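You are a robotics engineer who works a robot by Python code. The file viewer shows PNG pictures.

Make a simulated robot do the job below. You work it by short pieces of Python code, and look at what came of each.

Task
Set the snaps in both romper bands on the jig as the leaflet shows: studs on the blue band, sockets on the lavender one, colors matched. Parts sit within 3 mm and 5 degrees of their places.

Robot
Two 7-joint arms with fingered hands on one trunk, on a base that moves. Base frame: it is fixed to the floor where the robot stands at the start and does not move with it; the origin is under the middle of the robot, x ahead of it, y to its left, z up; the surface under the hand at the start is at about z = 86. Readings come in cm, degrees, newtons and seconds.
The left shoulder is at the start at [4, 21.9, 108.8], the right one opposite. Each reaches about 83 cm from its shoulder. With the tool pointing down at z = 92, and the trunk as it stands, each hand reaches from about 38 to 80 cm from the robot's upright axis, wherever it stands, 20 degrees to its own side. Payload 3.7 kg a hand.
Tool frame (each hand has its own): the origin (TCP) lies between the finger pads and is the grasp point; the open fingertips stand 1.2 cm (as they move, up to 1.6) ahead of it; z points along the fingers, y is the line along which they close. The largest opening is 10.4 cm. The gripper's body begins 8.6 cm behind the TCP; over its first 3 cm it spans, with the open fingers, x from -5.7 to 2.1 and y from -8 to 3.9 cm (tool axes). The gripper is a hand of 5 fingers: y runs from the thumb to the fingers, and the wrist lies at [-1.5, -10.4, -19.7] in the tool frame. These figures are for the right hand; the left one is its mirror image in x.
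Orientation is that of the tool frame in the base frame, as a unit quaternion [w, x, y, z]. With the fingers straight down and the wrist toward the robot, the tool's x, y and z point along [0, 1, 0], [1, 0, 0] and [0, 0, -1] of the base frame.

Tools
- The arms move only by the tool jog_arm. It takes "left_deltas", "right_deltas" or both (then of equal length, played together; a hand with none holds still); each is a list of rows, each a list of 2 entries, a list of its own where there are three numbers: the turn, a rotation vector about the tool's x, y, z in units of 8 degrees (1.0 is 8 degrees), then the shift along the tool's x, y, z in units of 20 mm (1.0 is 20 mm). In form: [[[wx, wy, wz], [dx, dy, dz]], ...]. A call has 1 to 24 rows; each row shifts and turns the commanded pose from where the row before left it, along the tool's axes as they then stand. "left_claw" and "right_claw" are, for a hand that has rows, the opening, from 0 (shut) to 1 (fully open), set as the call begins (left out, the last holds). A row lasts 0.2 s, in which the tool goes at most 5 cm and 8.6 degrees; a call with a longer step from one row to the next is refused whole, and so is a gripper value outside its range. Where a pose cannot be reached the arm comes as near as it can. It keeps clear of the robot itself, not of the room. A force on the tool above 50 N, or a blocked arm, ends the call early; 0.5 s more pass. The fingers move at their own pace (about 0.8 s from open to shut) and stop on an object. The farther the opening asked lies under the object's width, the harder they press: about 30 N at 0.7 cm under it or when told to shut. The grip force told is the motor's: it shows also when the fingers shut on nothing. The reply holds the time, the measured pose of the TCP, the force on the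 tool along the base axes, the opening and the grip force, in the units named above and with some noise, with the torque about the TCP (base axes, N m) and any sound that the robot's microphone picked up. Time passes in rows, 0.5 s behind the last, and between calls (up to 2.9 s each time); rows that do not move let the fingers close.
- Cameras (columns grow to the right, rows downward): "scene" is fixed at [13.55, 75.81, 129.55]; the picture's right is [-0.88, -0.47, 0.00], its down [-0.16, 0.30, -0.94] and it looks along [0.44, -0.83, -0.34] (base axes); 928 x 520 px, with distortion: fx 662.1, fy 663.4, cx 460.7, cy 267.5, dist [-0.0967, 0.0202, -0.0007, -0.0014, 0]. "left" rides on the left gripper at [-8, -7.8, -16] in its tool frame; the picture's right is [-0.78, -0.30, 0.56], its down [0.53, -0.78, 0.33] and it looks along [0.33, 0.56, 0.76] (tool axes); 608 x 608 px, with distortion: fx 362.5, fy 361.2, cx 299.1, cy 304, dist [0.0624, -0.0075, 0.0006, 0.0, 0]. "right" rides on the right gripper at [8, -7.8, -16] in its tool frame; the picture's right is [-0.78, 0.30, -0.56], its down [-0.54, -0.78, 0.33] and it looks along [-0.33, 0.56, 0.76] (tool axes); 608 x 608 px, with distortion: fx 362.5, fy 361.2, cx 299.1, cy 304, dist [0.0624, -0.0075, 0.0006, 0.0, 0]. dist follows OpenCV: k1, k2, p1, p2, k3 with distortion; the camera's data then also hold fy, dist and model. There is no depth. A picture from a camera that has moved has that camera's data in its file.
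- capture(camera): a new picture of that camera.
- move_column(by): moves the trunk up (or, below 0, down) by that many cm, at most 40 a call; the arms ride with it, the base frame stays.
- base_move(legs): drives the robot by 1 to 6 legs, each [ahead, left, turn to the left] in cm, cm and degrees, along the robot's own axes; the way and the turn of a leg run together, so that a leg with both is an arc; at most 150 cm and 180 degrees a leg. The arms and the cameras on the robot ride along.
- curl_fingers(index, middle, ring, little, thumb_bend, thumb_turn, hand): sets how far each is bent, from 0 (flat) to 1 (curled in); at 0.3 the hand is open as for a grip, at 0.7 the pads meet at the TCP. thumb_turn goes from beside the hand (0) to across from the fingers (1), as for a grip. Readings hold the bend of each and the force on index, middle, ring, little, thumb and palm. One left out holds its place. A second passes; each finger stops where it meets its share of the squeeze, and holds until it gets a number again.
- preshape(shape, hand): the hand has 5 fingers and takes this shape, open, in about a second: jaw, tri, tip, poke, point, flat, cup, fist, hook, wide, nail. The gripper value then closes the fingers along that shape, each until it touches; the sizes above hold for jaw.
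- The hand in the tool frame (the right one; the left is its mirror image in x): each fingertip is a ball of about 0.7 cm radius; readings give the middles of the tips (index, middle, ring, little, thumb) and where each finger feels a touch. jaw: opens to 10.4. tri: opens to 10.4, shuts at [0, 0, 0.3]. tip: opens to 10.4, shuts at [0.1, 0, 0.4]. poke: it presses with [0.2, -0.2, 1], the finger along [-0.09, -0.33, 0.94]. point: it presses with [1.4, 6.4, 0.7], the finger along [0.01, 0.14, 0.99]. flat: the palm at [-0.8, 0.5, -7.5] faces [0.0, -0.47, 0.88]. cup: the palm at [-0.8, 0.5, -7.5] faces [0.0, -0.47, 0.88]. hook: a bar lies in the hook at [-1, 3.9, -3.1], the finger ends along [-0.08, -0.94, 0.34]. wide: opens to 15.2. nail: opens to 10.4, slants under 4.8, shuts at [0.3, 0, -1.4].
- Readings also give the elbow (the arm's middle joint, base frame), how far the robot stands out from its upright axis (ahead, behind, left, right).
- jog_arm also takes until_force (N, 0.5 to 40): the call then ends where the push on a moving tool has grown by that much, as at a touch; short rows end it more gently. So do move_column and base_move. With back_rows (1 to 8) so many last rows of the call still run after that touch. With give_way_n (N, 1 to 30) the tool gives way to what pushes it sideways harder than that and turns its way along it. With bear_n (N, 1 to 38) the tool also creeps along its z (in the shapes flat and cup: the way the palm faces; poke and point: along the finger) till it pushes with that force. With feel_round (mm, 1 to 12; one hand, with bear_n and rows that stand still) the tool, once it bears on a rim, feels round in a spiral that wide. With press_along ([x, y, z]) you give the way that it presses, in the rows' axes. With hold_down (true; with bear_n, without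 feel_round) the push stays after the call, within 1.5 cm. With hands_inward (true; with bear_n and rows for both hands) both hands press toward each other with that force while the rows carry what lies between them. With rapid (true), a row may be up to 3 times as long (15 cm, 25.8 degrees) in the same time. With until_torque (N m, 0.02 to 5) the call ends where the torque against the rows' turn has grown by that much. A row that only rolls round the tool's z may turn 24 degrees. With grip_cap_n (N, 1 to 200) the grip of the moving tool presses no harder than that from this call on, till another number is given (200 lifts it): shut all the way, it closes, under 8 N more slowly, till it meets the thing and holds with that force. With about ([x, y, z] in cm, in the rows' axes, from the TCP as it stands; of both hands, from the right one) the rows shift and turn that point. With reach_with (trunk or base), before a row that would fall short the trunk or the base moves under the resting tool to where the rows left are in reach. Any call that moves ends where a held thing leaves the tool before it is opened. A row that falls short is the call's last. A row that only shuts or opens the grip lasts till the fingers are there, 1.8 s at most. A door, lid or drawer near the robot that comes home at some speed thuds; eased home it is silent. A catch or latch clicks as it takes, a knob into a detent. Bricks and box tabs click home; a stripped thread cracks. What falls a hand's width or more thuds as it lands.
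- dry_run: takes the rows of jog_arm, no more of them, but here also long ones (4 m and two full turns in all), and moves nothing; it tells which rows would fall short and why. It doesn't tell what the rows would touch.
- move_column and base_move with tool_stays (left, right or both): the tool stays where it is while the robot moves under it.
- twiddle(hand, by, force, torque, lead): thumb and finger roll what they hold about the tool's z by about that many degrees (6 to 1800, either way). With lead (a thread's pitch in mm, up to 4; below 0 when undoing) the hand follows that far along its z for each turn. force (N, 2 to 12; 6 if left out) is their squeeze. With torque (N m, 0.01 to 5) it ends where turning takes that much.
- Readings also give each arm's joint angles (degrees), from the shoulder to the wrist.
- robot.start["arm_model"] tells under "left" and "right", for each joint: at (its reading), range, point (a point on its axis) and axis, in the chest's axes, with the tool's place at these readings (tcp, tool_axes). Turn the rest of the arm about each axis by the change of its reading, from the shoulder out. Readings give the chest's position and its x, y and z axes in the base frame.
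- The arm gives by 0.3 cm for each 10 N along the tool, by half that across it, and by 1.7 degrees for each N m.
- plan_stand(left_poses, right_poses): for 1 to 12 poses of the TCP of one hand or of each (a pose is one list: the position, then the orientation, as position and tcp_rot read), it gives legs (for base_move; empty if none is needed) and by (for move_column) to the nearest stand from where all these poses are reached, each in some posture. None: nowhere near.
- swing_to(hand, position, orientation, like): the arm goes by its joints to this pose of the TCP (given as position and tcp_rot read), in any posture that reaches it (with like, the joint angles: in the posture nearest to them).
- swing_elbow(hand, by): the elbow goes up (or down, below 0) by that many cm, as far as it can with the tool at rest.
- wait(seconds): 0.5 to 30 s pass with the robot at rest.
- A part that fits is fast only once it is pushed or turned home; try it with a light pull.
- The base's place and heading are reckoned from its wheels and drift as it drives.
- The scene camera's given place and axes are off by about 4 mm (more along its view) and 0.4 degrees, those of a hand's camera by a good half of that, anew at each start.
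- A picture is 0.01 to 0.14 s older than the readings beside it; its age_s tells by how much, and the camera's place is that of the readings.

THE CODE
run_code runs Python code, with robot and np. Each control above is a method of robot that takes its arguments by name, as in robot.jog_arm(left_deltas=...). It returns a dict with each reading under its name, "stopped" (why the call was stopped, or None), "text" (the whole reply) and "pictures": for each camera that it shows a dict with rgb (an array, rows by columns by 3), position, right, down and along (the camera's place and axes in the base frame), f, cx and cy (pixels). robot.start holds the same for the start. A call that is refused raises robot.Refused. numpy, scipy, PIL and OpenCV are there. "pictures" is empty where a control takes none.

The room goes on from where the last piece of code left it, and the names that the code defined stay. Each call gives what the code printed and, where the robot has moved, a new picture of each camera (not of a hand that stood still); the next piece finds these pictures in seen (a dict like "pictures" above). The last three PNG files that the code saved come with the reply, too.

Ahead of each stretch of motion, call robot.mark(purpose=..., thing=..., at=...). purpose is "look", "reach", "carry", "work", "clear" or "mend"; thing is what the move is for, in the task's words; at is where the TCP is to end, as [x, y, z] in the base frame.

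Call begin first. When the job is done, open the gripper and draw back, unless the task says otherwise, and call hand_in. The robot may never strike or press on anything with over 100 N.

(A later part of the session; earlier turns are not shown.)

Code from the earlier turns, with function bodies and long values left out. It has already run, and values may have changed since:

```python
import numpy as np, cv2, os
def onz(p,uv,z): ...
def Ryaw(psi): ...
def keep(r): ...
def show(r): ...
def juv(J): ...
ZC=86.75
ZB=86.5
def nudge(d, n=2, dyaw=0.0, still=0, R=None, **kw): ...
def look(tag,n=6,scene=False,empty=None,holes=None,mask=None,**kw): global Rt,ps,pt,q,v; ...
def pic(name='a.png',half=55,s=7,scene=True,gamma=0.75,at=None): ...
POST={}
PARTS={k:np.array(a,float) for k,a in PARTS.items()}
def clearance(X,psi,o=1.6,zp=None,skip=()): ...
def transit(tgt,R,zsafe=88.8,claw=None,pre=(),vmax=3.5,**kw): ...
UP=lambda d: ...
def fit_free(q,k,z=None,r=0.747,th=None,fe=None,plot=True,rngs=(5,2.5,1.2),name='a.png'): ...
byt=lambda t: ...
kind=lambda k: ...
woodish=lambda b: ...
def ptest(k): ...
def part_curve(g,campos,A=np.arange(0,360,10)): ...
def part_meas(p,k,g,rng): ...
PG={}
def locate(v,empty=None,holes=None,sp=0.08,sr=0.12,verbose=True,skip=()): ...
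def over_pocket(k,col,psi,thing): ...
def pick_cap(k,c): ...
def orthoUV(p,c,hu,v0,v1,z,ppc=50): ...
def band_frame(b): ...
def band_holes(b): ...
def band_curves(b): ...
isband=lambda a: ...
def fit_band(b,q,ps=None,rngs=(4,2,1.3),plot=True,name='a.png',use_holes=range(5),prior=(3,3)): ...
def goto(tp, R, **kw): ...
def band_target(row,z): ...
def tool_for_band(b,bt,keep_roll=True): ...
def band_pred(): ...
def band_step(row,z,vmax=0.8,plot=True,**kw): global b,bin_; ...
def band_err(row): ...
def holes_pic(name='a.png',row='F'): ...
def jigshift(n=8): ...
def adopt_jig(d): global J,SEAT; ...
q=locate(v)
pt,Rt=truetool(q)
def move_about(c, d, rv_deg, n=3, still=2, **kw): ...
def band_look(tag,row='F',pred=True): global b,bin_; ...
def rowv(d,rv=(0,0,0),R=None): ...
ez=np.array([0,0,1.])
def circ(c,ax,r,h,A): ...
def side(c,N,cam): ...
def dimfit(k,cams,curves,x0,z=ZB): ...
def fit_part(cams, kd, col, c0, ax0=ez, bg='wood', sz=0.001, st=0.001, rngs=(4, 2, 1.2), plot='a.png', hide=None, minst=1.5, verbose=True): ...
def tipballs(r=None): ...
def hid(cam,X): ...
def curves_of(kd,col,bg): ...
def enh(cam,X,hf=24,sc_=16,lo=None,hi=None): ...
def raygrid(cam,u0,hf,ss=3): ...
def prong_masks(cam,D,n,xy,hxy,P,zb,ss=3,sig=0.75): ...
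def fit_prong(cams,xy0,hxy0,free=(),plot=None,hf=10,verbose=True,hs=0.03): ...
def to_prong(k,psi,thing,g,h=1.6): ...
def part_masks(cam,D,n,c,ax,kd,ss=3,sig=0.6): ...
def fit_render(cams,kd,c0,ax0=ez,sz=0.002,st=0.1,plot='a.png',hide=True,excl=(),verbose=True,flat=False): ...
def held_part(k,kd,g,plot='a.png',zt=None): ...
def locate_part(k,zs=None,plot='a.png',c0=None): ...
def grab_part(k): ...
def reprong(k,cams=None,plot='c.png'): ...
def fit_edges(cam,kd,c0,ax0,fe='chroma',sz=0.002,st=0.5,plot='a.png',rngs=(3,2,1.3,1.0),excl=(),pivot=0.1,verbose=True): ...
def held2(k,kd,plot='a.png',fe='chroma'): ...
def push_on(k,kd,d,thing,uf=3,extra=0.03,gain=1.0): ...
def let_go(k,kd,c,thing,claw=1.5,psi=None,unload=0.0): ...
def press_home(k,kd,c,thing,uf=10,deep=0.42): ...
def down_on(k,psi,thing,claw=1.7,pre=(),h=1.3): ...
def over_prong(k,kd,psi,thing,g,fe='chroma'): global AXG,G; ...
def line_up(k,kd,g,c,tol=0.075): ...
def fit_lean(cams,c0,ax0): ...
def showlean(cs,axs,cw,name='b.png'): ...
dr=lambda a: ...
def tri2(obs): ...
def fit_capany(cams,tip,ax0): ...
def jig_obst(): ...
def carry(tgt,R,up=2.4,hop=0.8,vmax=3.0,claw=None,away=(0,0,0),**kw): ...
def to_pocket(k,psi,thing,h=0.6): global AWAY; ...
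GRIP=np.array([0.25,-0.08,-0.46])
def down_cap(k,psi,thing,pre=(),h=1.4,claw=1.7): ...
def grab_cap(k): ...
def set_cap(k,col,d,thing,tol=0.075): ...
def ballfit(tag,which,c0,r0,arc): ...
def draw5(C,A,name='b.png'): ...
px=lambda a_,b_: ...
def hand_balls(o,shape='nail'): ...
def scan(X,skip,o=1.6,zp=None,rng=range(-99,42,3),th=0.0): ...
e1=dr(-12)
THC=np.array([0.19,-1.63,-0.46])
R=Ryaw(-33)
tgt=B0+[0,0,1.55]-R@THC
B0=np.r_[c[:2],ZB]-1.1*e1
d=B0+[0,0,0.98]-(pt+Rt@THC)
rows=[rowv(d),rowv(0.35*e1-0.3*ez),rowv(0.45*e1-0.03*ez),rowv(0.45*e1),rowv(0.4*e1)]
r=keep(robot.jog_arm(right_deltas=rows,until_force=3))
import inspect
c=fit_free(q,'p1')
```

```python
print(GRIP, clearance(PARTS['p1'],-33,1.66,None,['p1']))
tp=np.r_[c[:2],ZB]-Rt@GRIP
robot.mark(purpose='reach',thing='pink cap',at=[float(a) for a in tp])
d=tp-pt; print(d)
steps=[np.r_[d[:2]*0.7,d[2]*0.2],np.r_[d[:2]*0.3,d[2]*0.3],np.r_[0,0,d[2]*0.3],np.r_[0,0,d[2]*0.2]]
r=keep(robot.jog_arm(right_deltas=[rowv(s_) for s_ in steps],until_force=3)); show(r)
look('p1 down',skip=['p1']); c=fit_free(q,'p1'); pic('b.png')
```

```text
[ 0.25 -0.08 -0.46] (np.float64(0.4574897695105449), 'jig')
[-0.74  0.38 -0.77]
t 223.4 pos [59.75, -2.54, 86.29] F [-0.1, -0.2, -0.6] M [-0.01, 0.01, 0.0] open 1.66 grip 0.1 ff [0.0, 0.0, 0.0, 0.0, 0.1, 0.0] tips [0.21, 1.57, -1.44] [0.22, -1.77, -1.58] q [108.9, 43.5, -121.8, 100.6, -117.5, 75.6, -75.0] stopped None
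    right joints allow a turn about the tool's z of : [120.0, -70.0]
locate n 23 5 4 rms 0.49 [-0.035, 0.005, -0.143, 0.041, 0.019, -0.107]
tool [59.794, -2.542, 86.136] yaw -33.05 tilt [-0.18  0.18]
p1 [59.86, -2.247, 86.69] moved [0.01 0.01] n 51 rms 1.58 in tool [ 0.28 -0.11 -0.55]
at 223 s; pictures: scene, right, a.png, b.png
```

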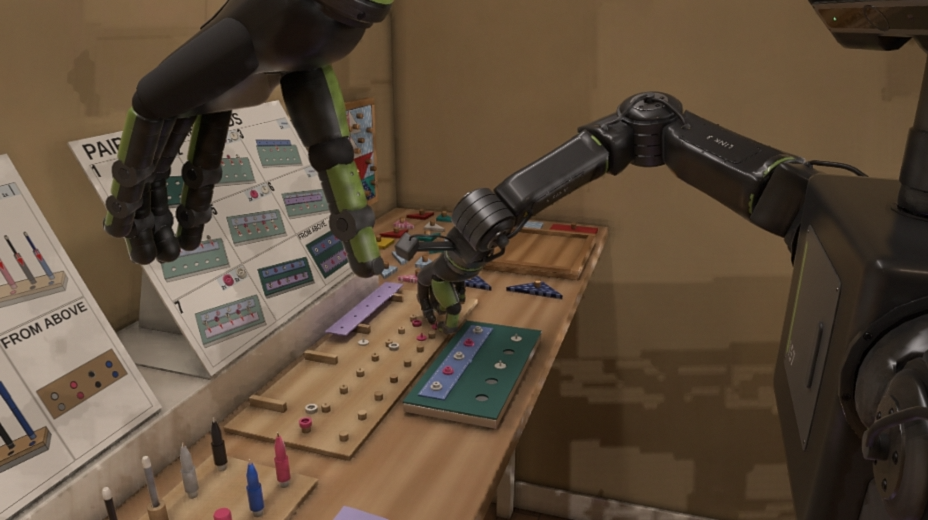

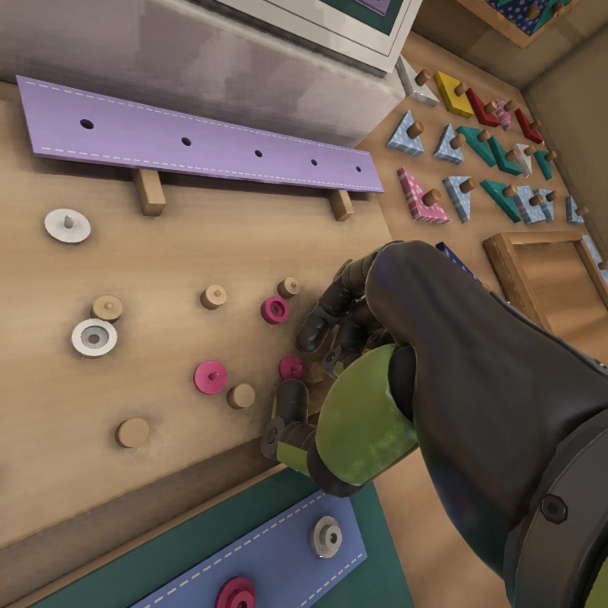

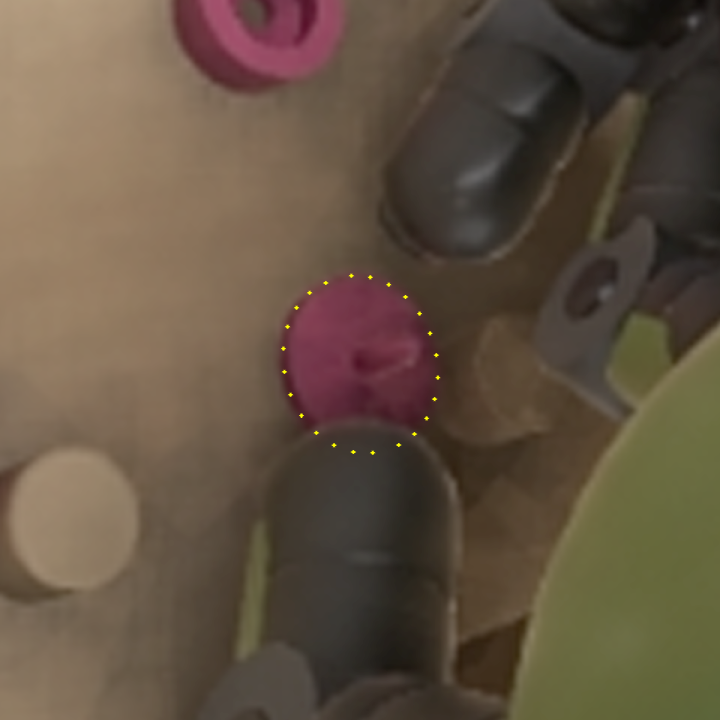

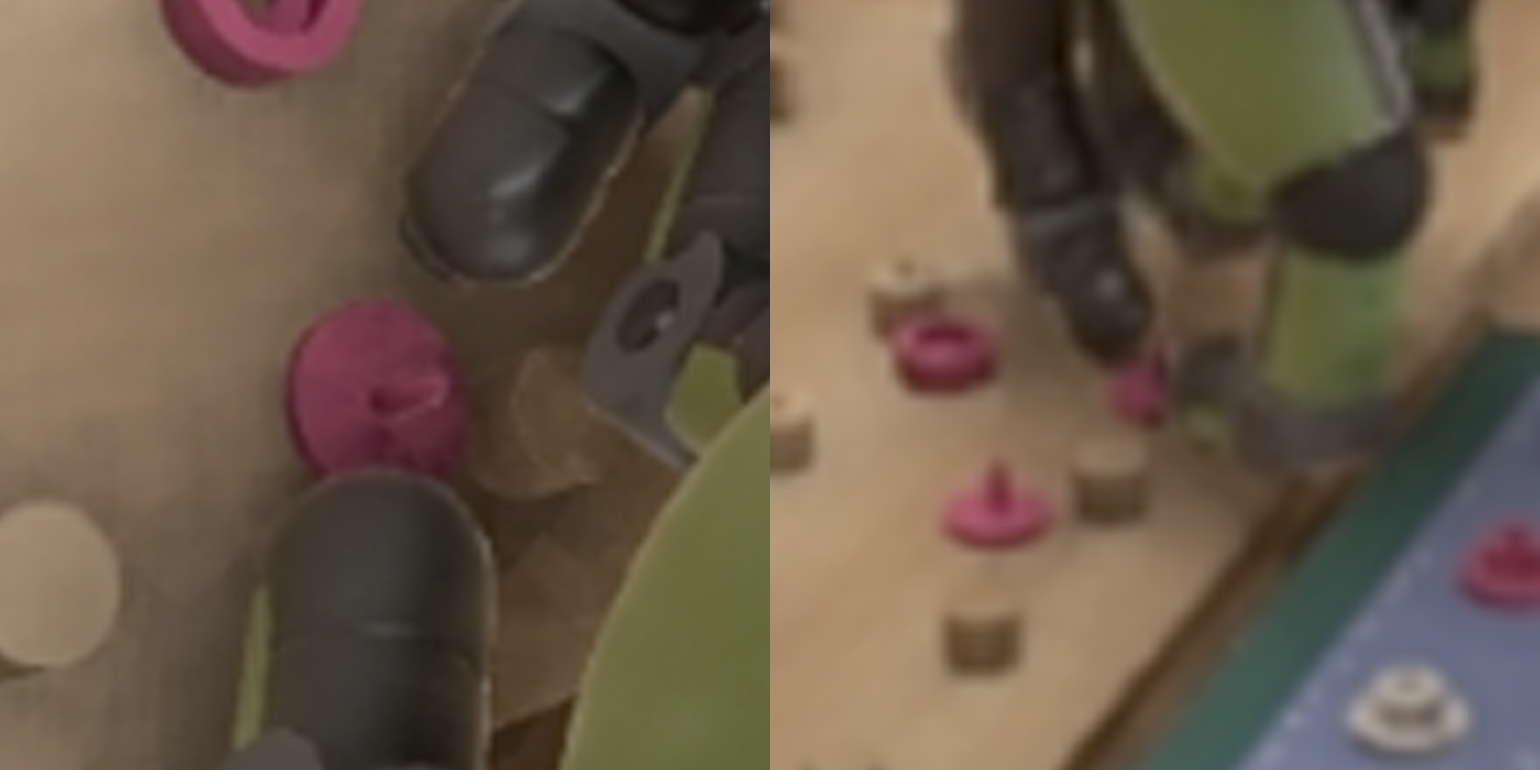

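```python
PARTS['p1']=c[:2].copy()
grab_cap('p1')
AWAY=0.2*Rt[:,0]*[1,1,0]
d=over_pocket('N3','p',-40,'pink cap')
```

```text
t 225.3 pos [59.8, -2.54, 86.19] F [-0.4, -0.1, 3.0] M [-0.02, -0.01, 0.01] open 0.88 grip 4.7 ff [5.3, 0.0, 0.1, 0.0, 5.0, 0.1] tips [0.43, 1.13, -1.37] [0.29, -1.43, -1.48] q [108.8, 43.5, -121.8, 100.5, -117.6, 75.5, -75.0] stopped None
    right_mean force : [-0.16, -0.29, 3.28]
    right_touch : [[0.35, 0.68, -0.83], None, None, None, [0.26, -0.91, -0.8]]
    right joints allow a turn about the tool's z of : [120.0, -70.0]
t 227.6 pos [46.15, 1.21, 87.39] F [0.5, 0.1, -0.5] M [0.01, -0.02, 0.03] open 0.83 grip 4.8 ff [4.0, 0.0, 0.1, 0.0, 3.8, 0.1] tips [0.36, 1.14, -1.26] [0.29, -1.43, -1.48] q [112.3, 42.3, -119.8, 127.7, -113.4, 93.9, -46.8] stopped None
    right_touch : [[0.34, 0.56, -0.82], None, None, None, [0.35, -0.87, -0.63]]
    right joints allow a turn about the tool's z of : [260.0, -90.0]
locate n 83 2 5 rms 0.39 [0.028, -0.137, -0.054, 0.091, 0.015, -0.01]
tool [46.114, 1.143, 87.351] yaw -39.84 tilt [ 0.06 -0.23]
cap in tool [0.468, -0.168, -0.675] tilt [ 3.43 -0.98] rms 0.54 35 base [46.284, 1.613, 88.025]
d [ 0.09 -0.25 -0.4 ]
t 228.6 pos [46.08, 0.87, 87.11] F [0.0, 0.2, 1.1] M [-0.03, -0.02, -0.03] open 0.84 grip 4.9 ff [6.2, 0.0, 0.0, 0.1, 4.7, 0.0] tips [0.36, 1.14, -1.26] [0.29, -1.43, -1.48] q [111.9, 42.5, -120.1, 127.4, -113.8, 93.8, -46.7] stopped None
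    right_touch : [[0.38, 0.79, -0.7], None, None, None, [0.26, -0.92, -0.77]]
    right joints allow a turn about the tool's z of : [260.0, -90.0]
locate n 79 1 5 rms 0.42 [0.079, 0.037, -0.024, 0.13, 0.094, 0.08]
tool [46.243, 0.895, 86.993] yaw -40.34 tilt [-0.03 -0.24]
cap in tool [0.469, -0.172, -0.677] tilt [ 2.73 -0.95] rms 0.53 36 base [46.416, 1.367, 87.668]
d [-0.04 -0.   -0.1 ]
at 229 s; pictures: scene, right, a.png
```

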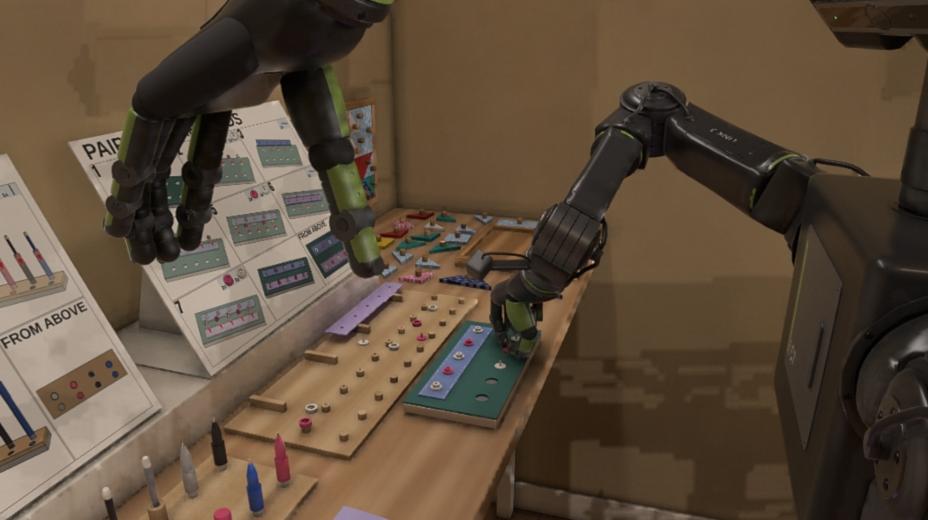

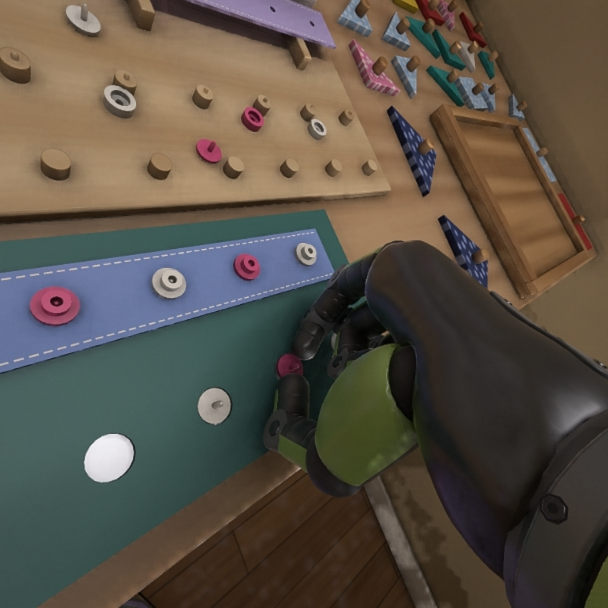

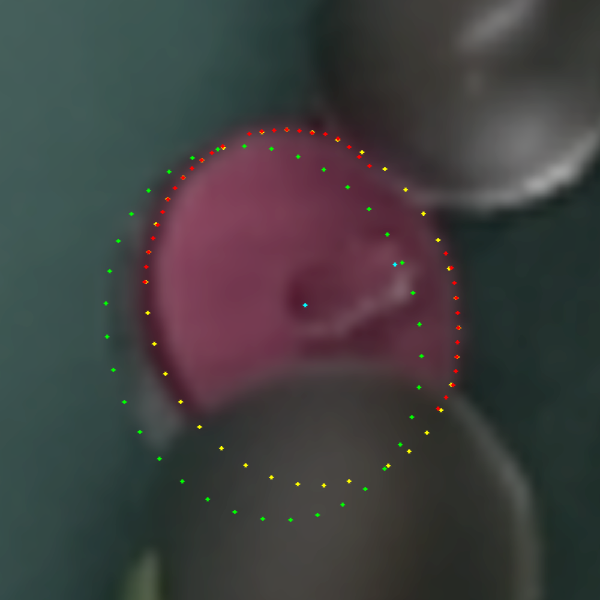

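```python
set_cap('N3','p',d,'pink cap')
print(scan(PARTS['p0'],['p0'],1.66))
```

```text
t 230.5 pos [46.24, 0.83, 88.45] F [0.2, -0.2, 0.3] M [0.01, 0.03, 0.01] open 1.77 grip 0.1 ff [0.0, 0.0, 0.0, 0.0, 0.1, 0.0] tips [0.26, 1.57, -1.42] [0.31, -1.65, -1.49] q [113.5, 43.0, -118.9, 127.6, -111.8, 94.7, -47.9] stopped None
    right joints allow a turn about the tool's z of : [260.0, -90.0]
locate n 83 2 5 rms 0.40 [-0.01, -0.035, -0.027, 0.026, 0.003, 0.056]
tool [46.19, 0.894, 88.359] yaw -40.31 tilt [-0.06 -0.24]
N3 off [0.052, 0.031, 0.013] tilt [-1.5  -1.42] n [np.int64(41), np.int64(40)] rms 0.87
-87:0.07(n6) -84:0.14(n5) -42:0.01(n5) -39:0.17(n5) -36:0.34(n5) -33:0.44(f6) -30:0.29(f6) -27:0.15(f6) -24:0.01(f6)
at 231 s; pictures: scene, right, b.png
```

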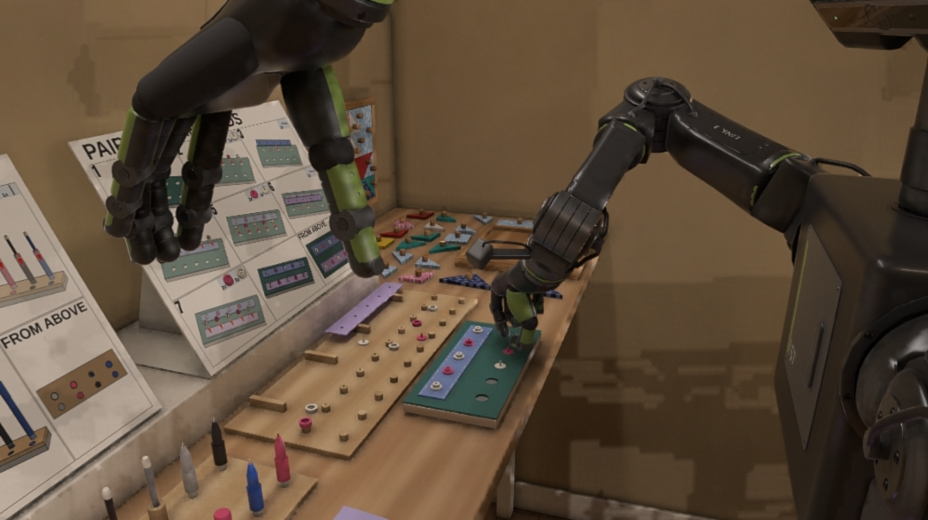

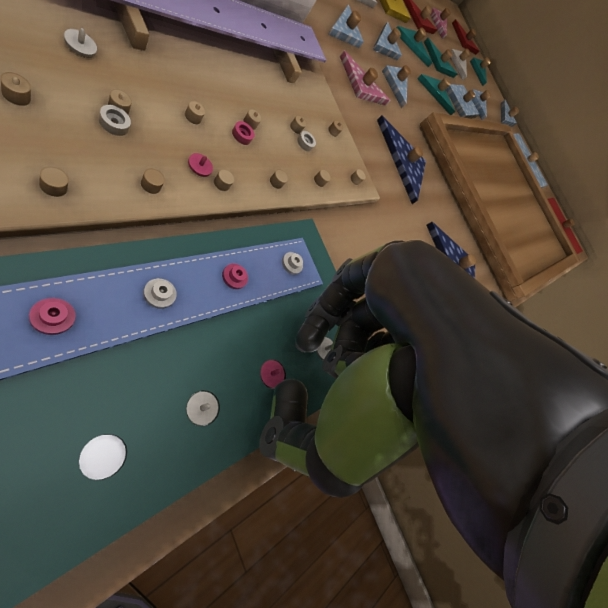

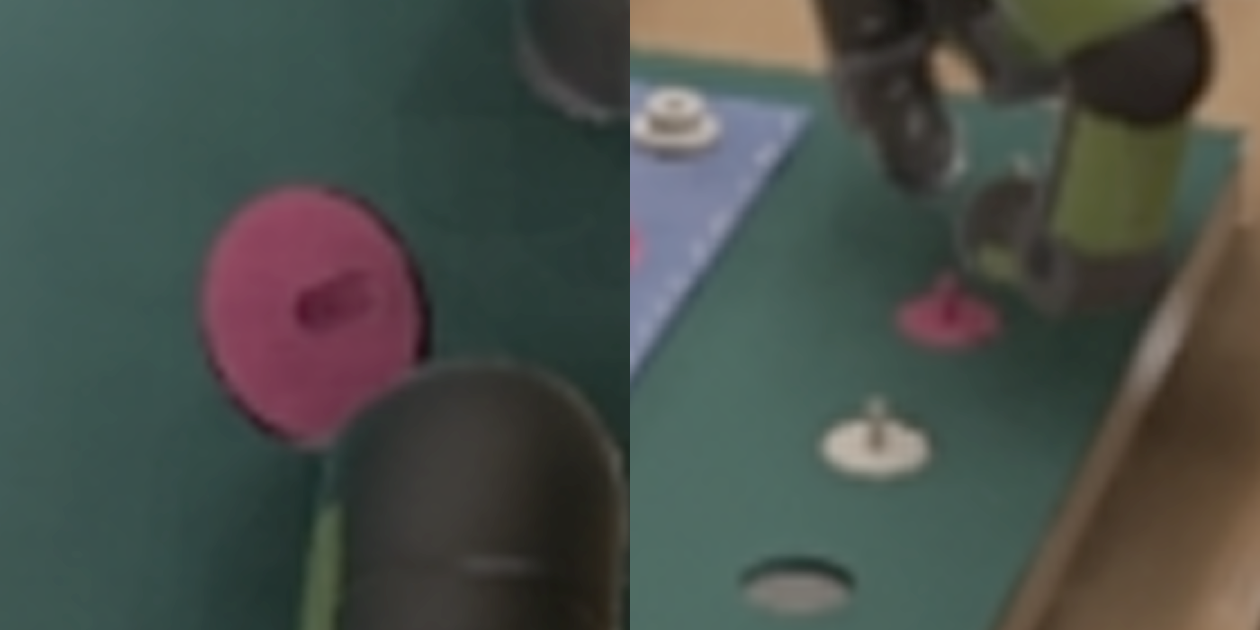

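```python
c,ok=down_cap('p0',-33.5,'pink cap',h=1.4); print(ok); pic('b.png')
```

```text
t 232.2 pos [59.72, 1.68, 87.69] F [0.4, 0.0, 0.1] M [0.01, -0.03, 0.0] open 1.77 grip 0.1 ff [0.1, 0.0, 0.0, 0.0, 0.0, 0.1] tips [0.26, 1.57, -1.42] [0.31, -1.65, -1.49] q [108.5, 37.3, -119.0, 98.6, -114.9, 79.2, -72.5] stopped None
    right joints allow a turn about the tool's z of : [110.0, -70.0]
locate n 29 5 2 rms 0.36 [0.044, -0.03, -0.084, -0.044, 0.106, 0.03]
tool [59.836, 1.692, 87.514] yaw -33.27 tilt [-0.02 -0.04]
p0 [59.876, 2.093, 86.69] moved [ 0.   -0.01] n 49 rms 1.17 in tool [ 0.36 -0.19  0.82]
move [-0.03  0.15 -1.47]
t 233.3 pos [59.92, 1.98, 86.1] F [0.4, 0.7, 0.3] M [0.05, -0.06, 0.04] open 1.76 grip 0.0 ff [0.6, 0.0, 0.1, 0.1, 0.1, 0.0] tips [0.26, 1.57, -1.42] [0.31, -1.65, -1.49] q [106.7, 36.5, -119.5, 98.1, -116.3, 78.3, -71.1] stopped None
    right_touch : [[0.63, 1.31, -0.71], None, None, None, None]
    right joints allow a turn about the tool's z of : [110.0, -70.0]
locate n 13 5 2 rms 0.50 [-0.039, -0.082, -0.067, -0.03, 0.054, 0.039]
tool [59.909, 1.965, 86.028] yaw -33.31 tilt [ 0.11 -0.05]
p0 [59.869, 2.1, 86.69] moved [-0.01  0.01] n 45 rms 1.19 in tool [ 0.09 -0.11 -0.66]
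False
at 233 s; pictures: scene, right, c.png, a.png, b.png
```

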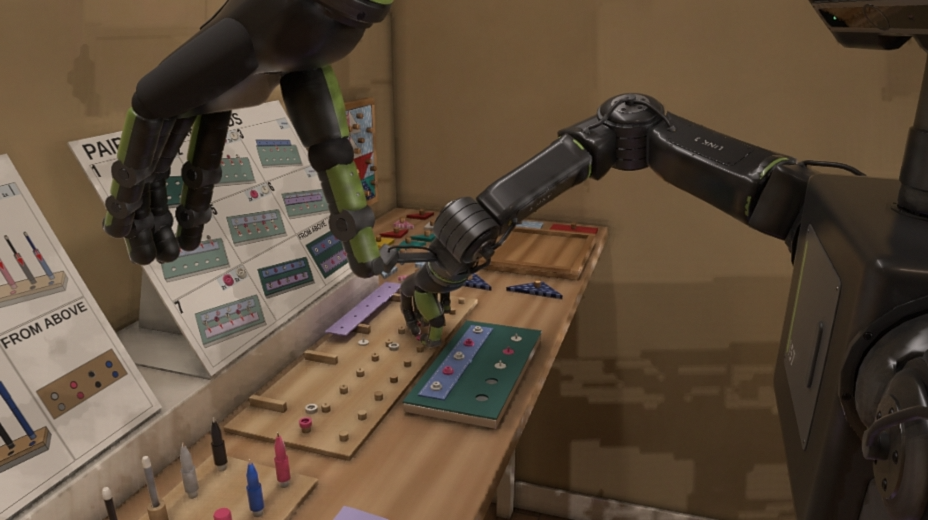

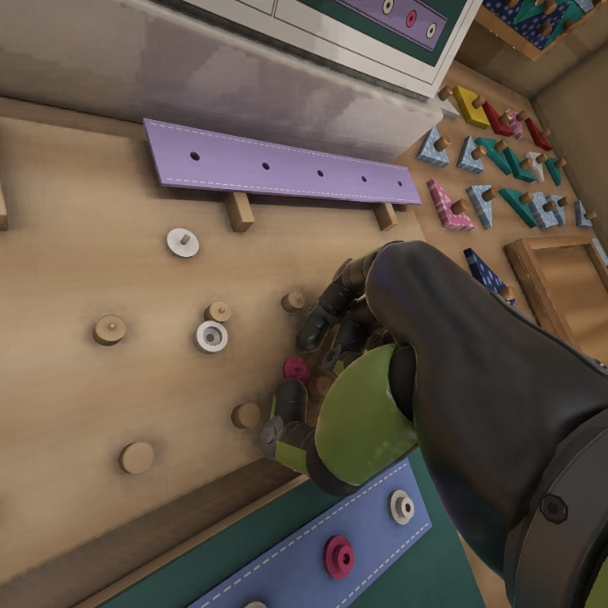

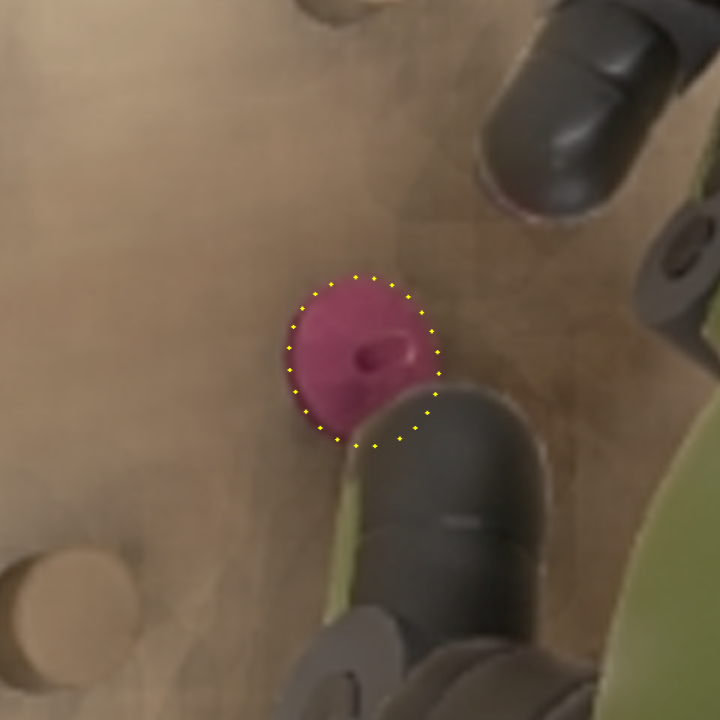

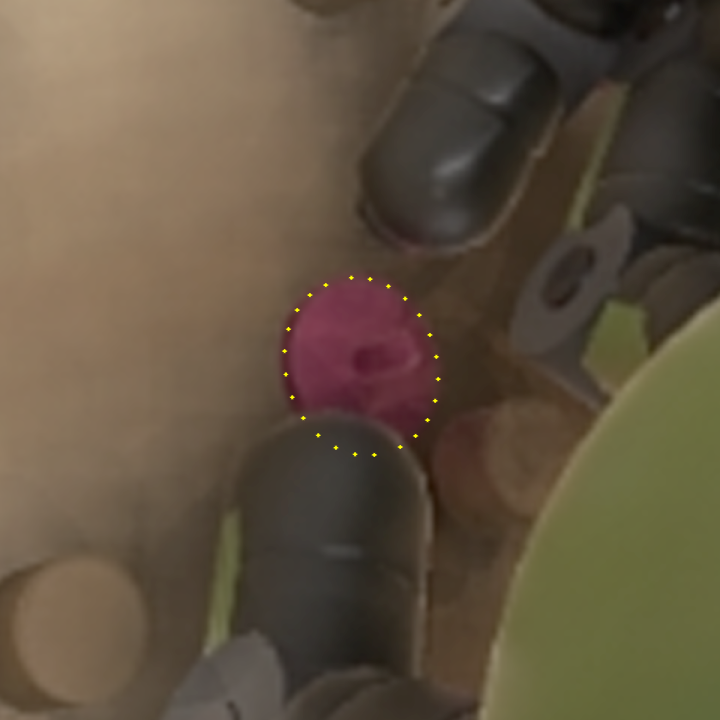

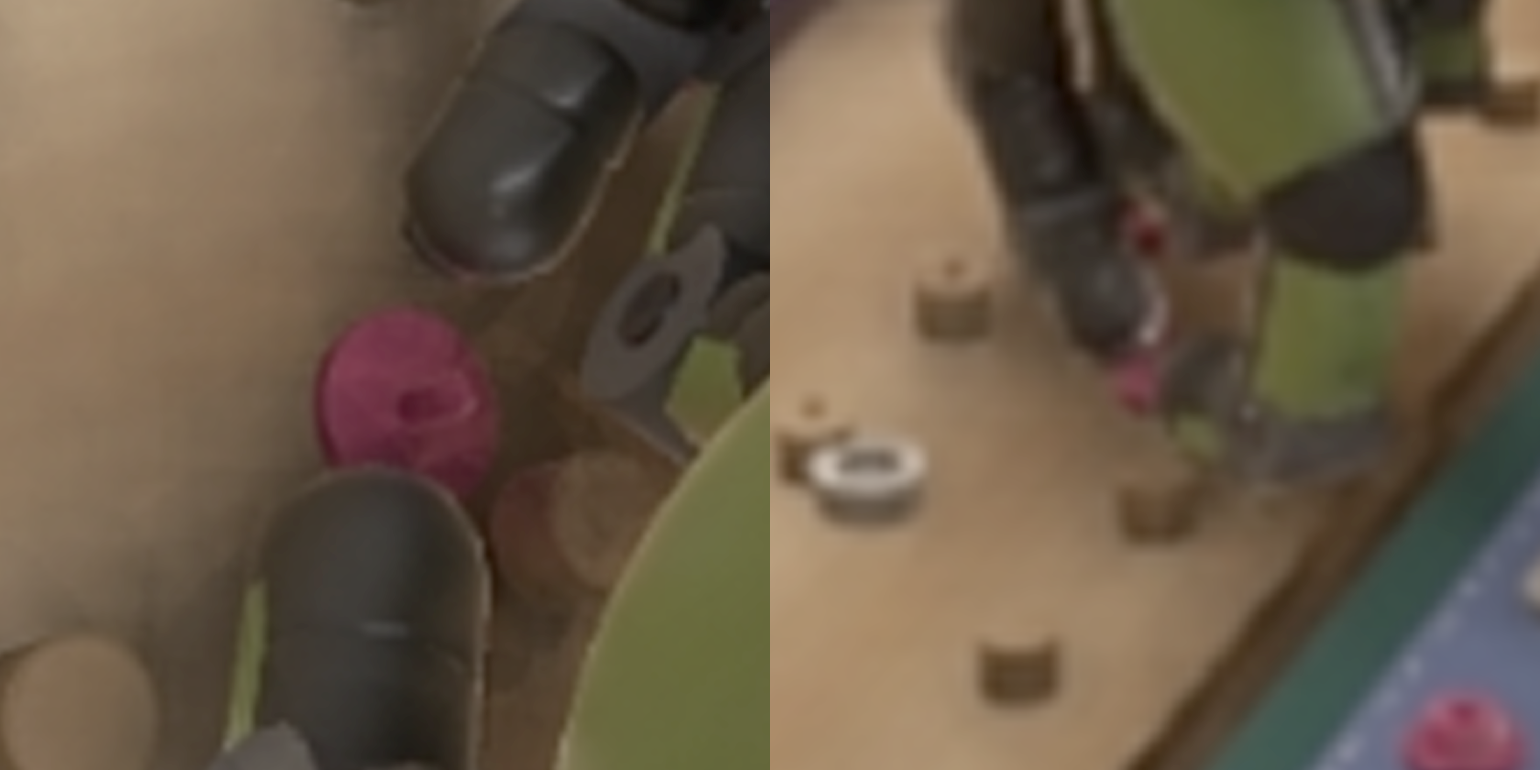

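```python
r=nudge(-0.17*Rt[:,0]*[1,1,0]+[0,0,0.02],n=1,until_force=3)
look('p0 down2',skip=['p0']); c=fit_free(q,'p0'); t=Rt.T@(c-pt)
if 0.13<t[0]<0.33:
    grab_cap('p0'); AWAY=0.15*Rt[:,0]*[1,1,0]
    d=over_pocket('N1','p',-40,'pink cap')
```

```text
t 234.0 pos [59.63, 1.74, 86.01] F [-0.2, 0.1, 0.5] M [-0.01, 0.01, 0.01] open 1.76 grip 0.2 ff [0.4, 0.1, 0.0, 0.0, 0.0, 0.0] tips [0.26, 1.57, -1.42] [0.31, -1.65, -1.49] q [106.8, 36.8, -119.5, 98.4, -116.4, 78.4, -71.0] stopped None
    right_touch : [[0.72, 1.26, -0.71], None, None, None, None]
    right joints allow a turn about the tool's z of : [110.0, -70.0]
locate n 15 5 2 rms 0.49 [0.012, -0.099, -0.142, -0.034, 0.078, -0.007]
tool [59.788, 1.841, 86.037] yaw -33.33 tilt [ 0.04 -0.04]
p0 [59.876, 2.1, 86.69] moved [-0.    0.01] n 51 rms 1.65 in tool [ 0.26 -0.07 -0.65]
t 235.4 pos [59.77, 1.83, 86.22] F [-0.8, -0.3, 2.8] M [-0.01, 0.01, 0.01] open 0.87 grip 4.6 ff [5.2, 0.1, 0.1, 0.1, 4.9, 0.0] tips [0.28, 1.11, -1.28] [0.22, -1.46, -1.49] q [106.8, 36.8, -119.4, 98.4, -116.4, 78.4, -71.1] stopped None
    right_mean force : [0.33, -0.16, 2.98]
    right_touch : [[0.28, 0.77, -0.81], None, None, None, [0.26, -0.88, -0.84]]
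    right joints allow a turn about the tool's z of : [110.0, -70.0]
t 236.7 pos [59.75, 2.03, 87.5] F [0.7, -0.1, 0.4] M [0.01, 0.0, 0.0] open 0.0 grip 1.6 ff [0.0, 0.0, 0.0, 0.0, 0.0, 0.0] tips [0.4, 0.52, -1.3] [0.37, -0.73, -1.49] q [108.1, 36.9, -118.6, 98.6, -115.1, 79.6, -72.2] stopped stopped in row 5 (right hand): the held thing left the tool; the commanded pose is now the measured one
    right joints allow a turn about the tool's z of : [110.0, -70.0]
    stopped in row 5 (right hand) : the held thing left the tool; the commanded pose is now the measured one
locate n 30 5 2 rms 0.39 [0.045, 0.047, 0.031, 0.061, 0.013, -0.021]
tool [59.804, 2.008, 87.429] yaw -33.31 tilt [ 0.01 -0.04]
cap in tool [0.37, -0.13, -0.68] tilt [0. 0.] rms 0.00 0 base [59.899, 2.389, 88.108]
d [-14.89   7.26  -0.49]
Traceback (most recent call last):
  File "code163", line 5, in <module>
    d=over_pocket('N1','p',-40,'pink cap')
  File "code46", line 6, in over_pocket
    if not held(r) or np.hypot(*d[:2])>0.6: pic(); raise RuntimeError('check the hold')
                                                   ^^^^^^^^^^^^^^^^^^^^^^^^^^^^^^^^^^^^
RuntimeError: check the hold
at 237 s; pictures: scene, right, a.png
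```

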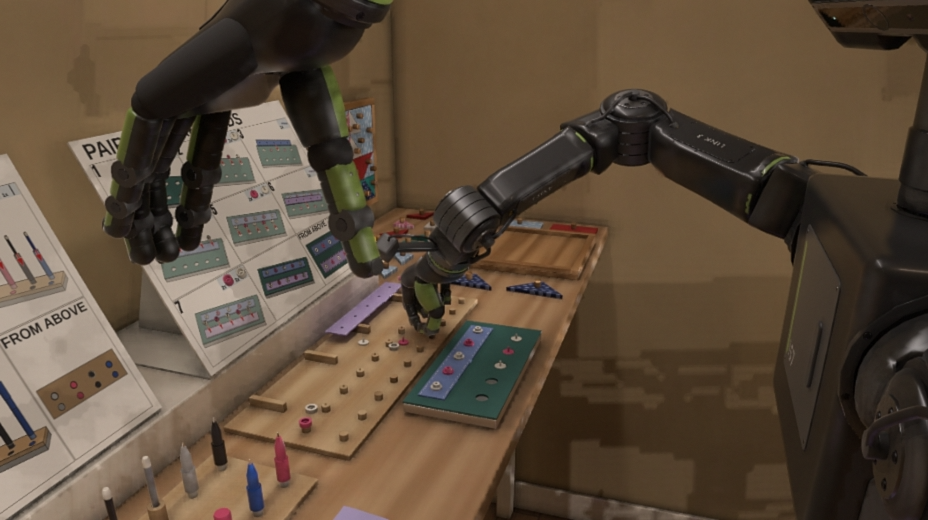

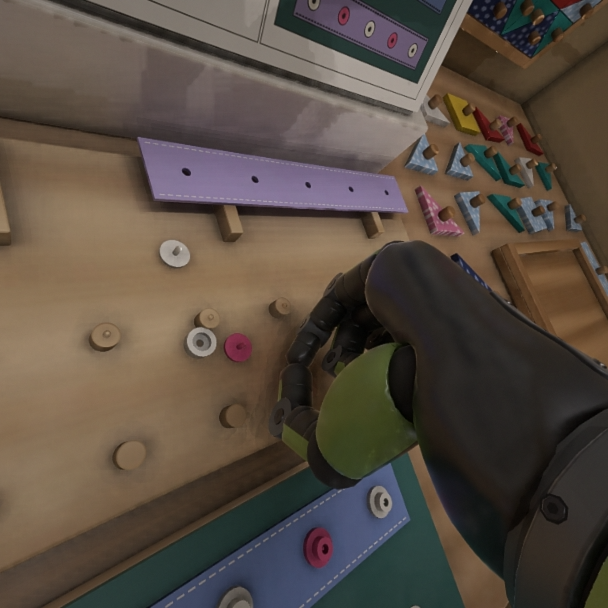

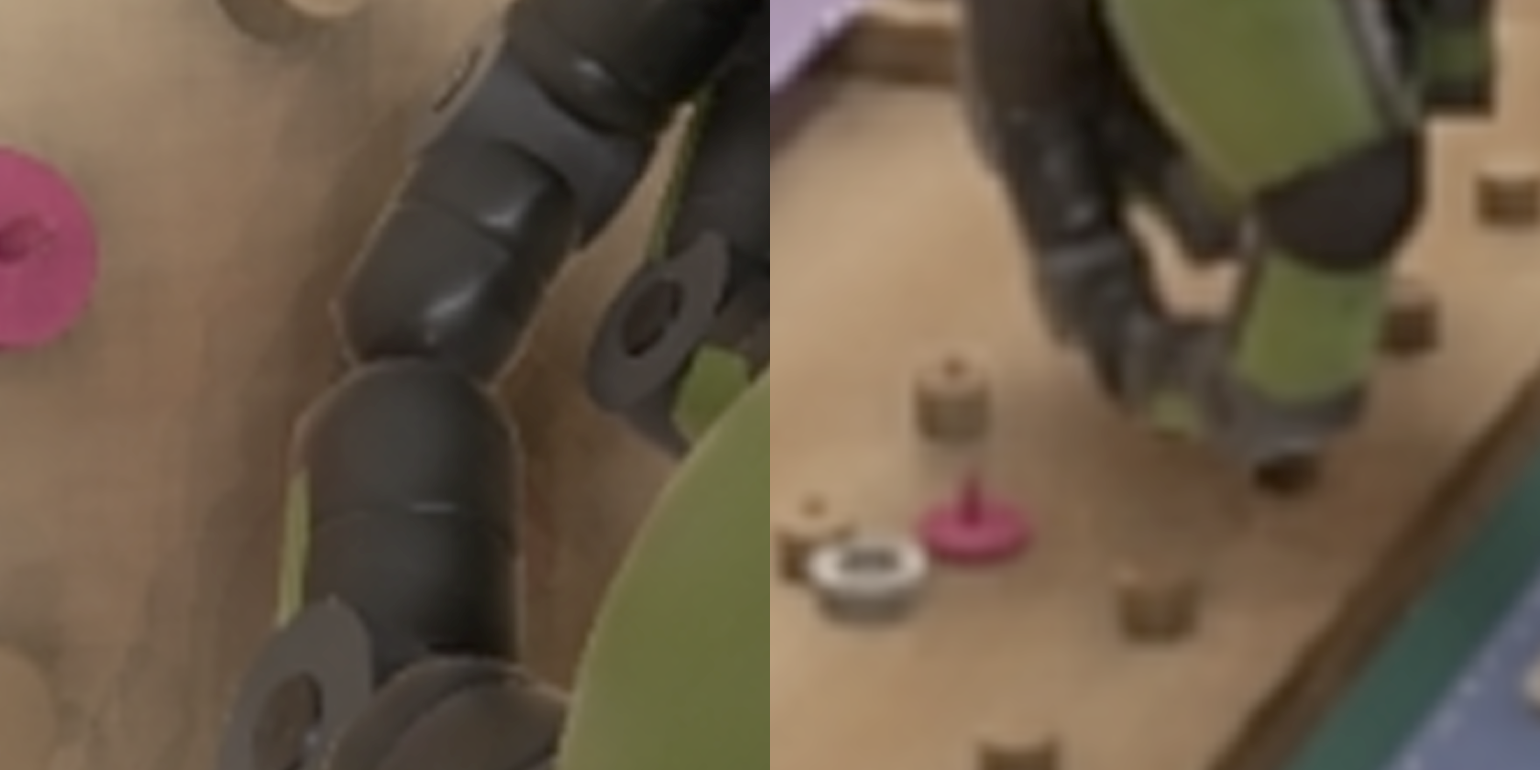

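```python
X=onz(q,np.array([[238,348]]),ZC)[0] if True else None
print(X); PARTS['p0']=X[:2].copy()
look('p0 slid',n=10,scene=True,skip=['p0']); c=fit_free(q,'p0'); PARTS['p0']=c[:2].copy()
ck=locate_part('kw1',plot='c.png'); print(ck[:2]-PARTS['kw1'])
print('p0',scan(PARTS['p0'],['p0'],1.7,th=-0.15))
print('w0',scan(PARTS['w0'],['w0'],1.7,th=-0.15))
```

```text
[61.39  4.54 86.75]
locate n 30 5 2 rms 0.37 [0.045, 0.052, 0.03, 0.051, 0.014, -0.023]
tool [59.804, 2.01, 87.429] yaw -33.32 tilt [ 0.01 -0.05]
p0 [61.465, 4.482, 86.69] moved [ 0.08 -0.05] n 60 rms 1.12 in tool [2.98 0.03 0.74]
part [61.764, 6.514, 86.5] axis [-0.0, 0.0] rms 0.43 in tool [4.842, -0.836, 0.926] [-0.0, 0.0]
[-0.03  0.02]
p0 -39:-0.14(f6) -36:-0.03(n5) 6:0.01(n5) 9:0.17(n5) 12:0.10(f5) 15:0.00(f5) 18:-0.10(f5)
w0 -99:0.85(block2) -96:0.71(block2) -93:0.57(block2) -90:0.42(block2) -87:0.26(block2) -84:0.10(block2) -81:-0.08(block2) 36:-0.15(bandl) 39:-0.02(bandl)
at 237 s; pictures: a.png, c.png
```

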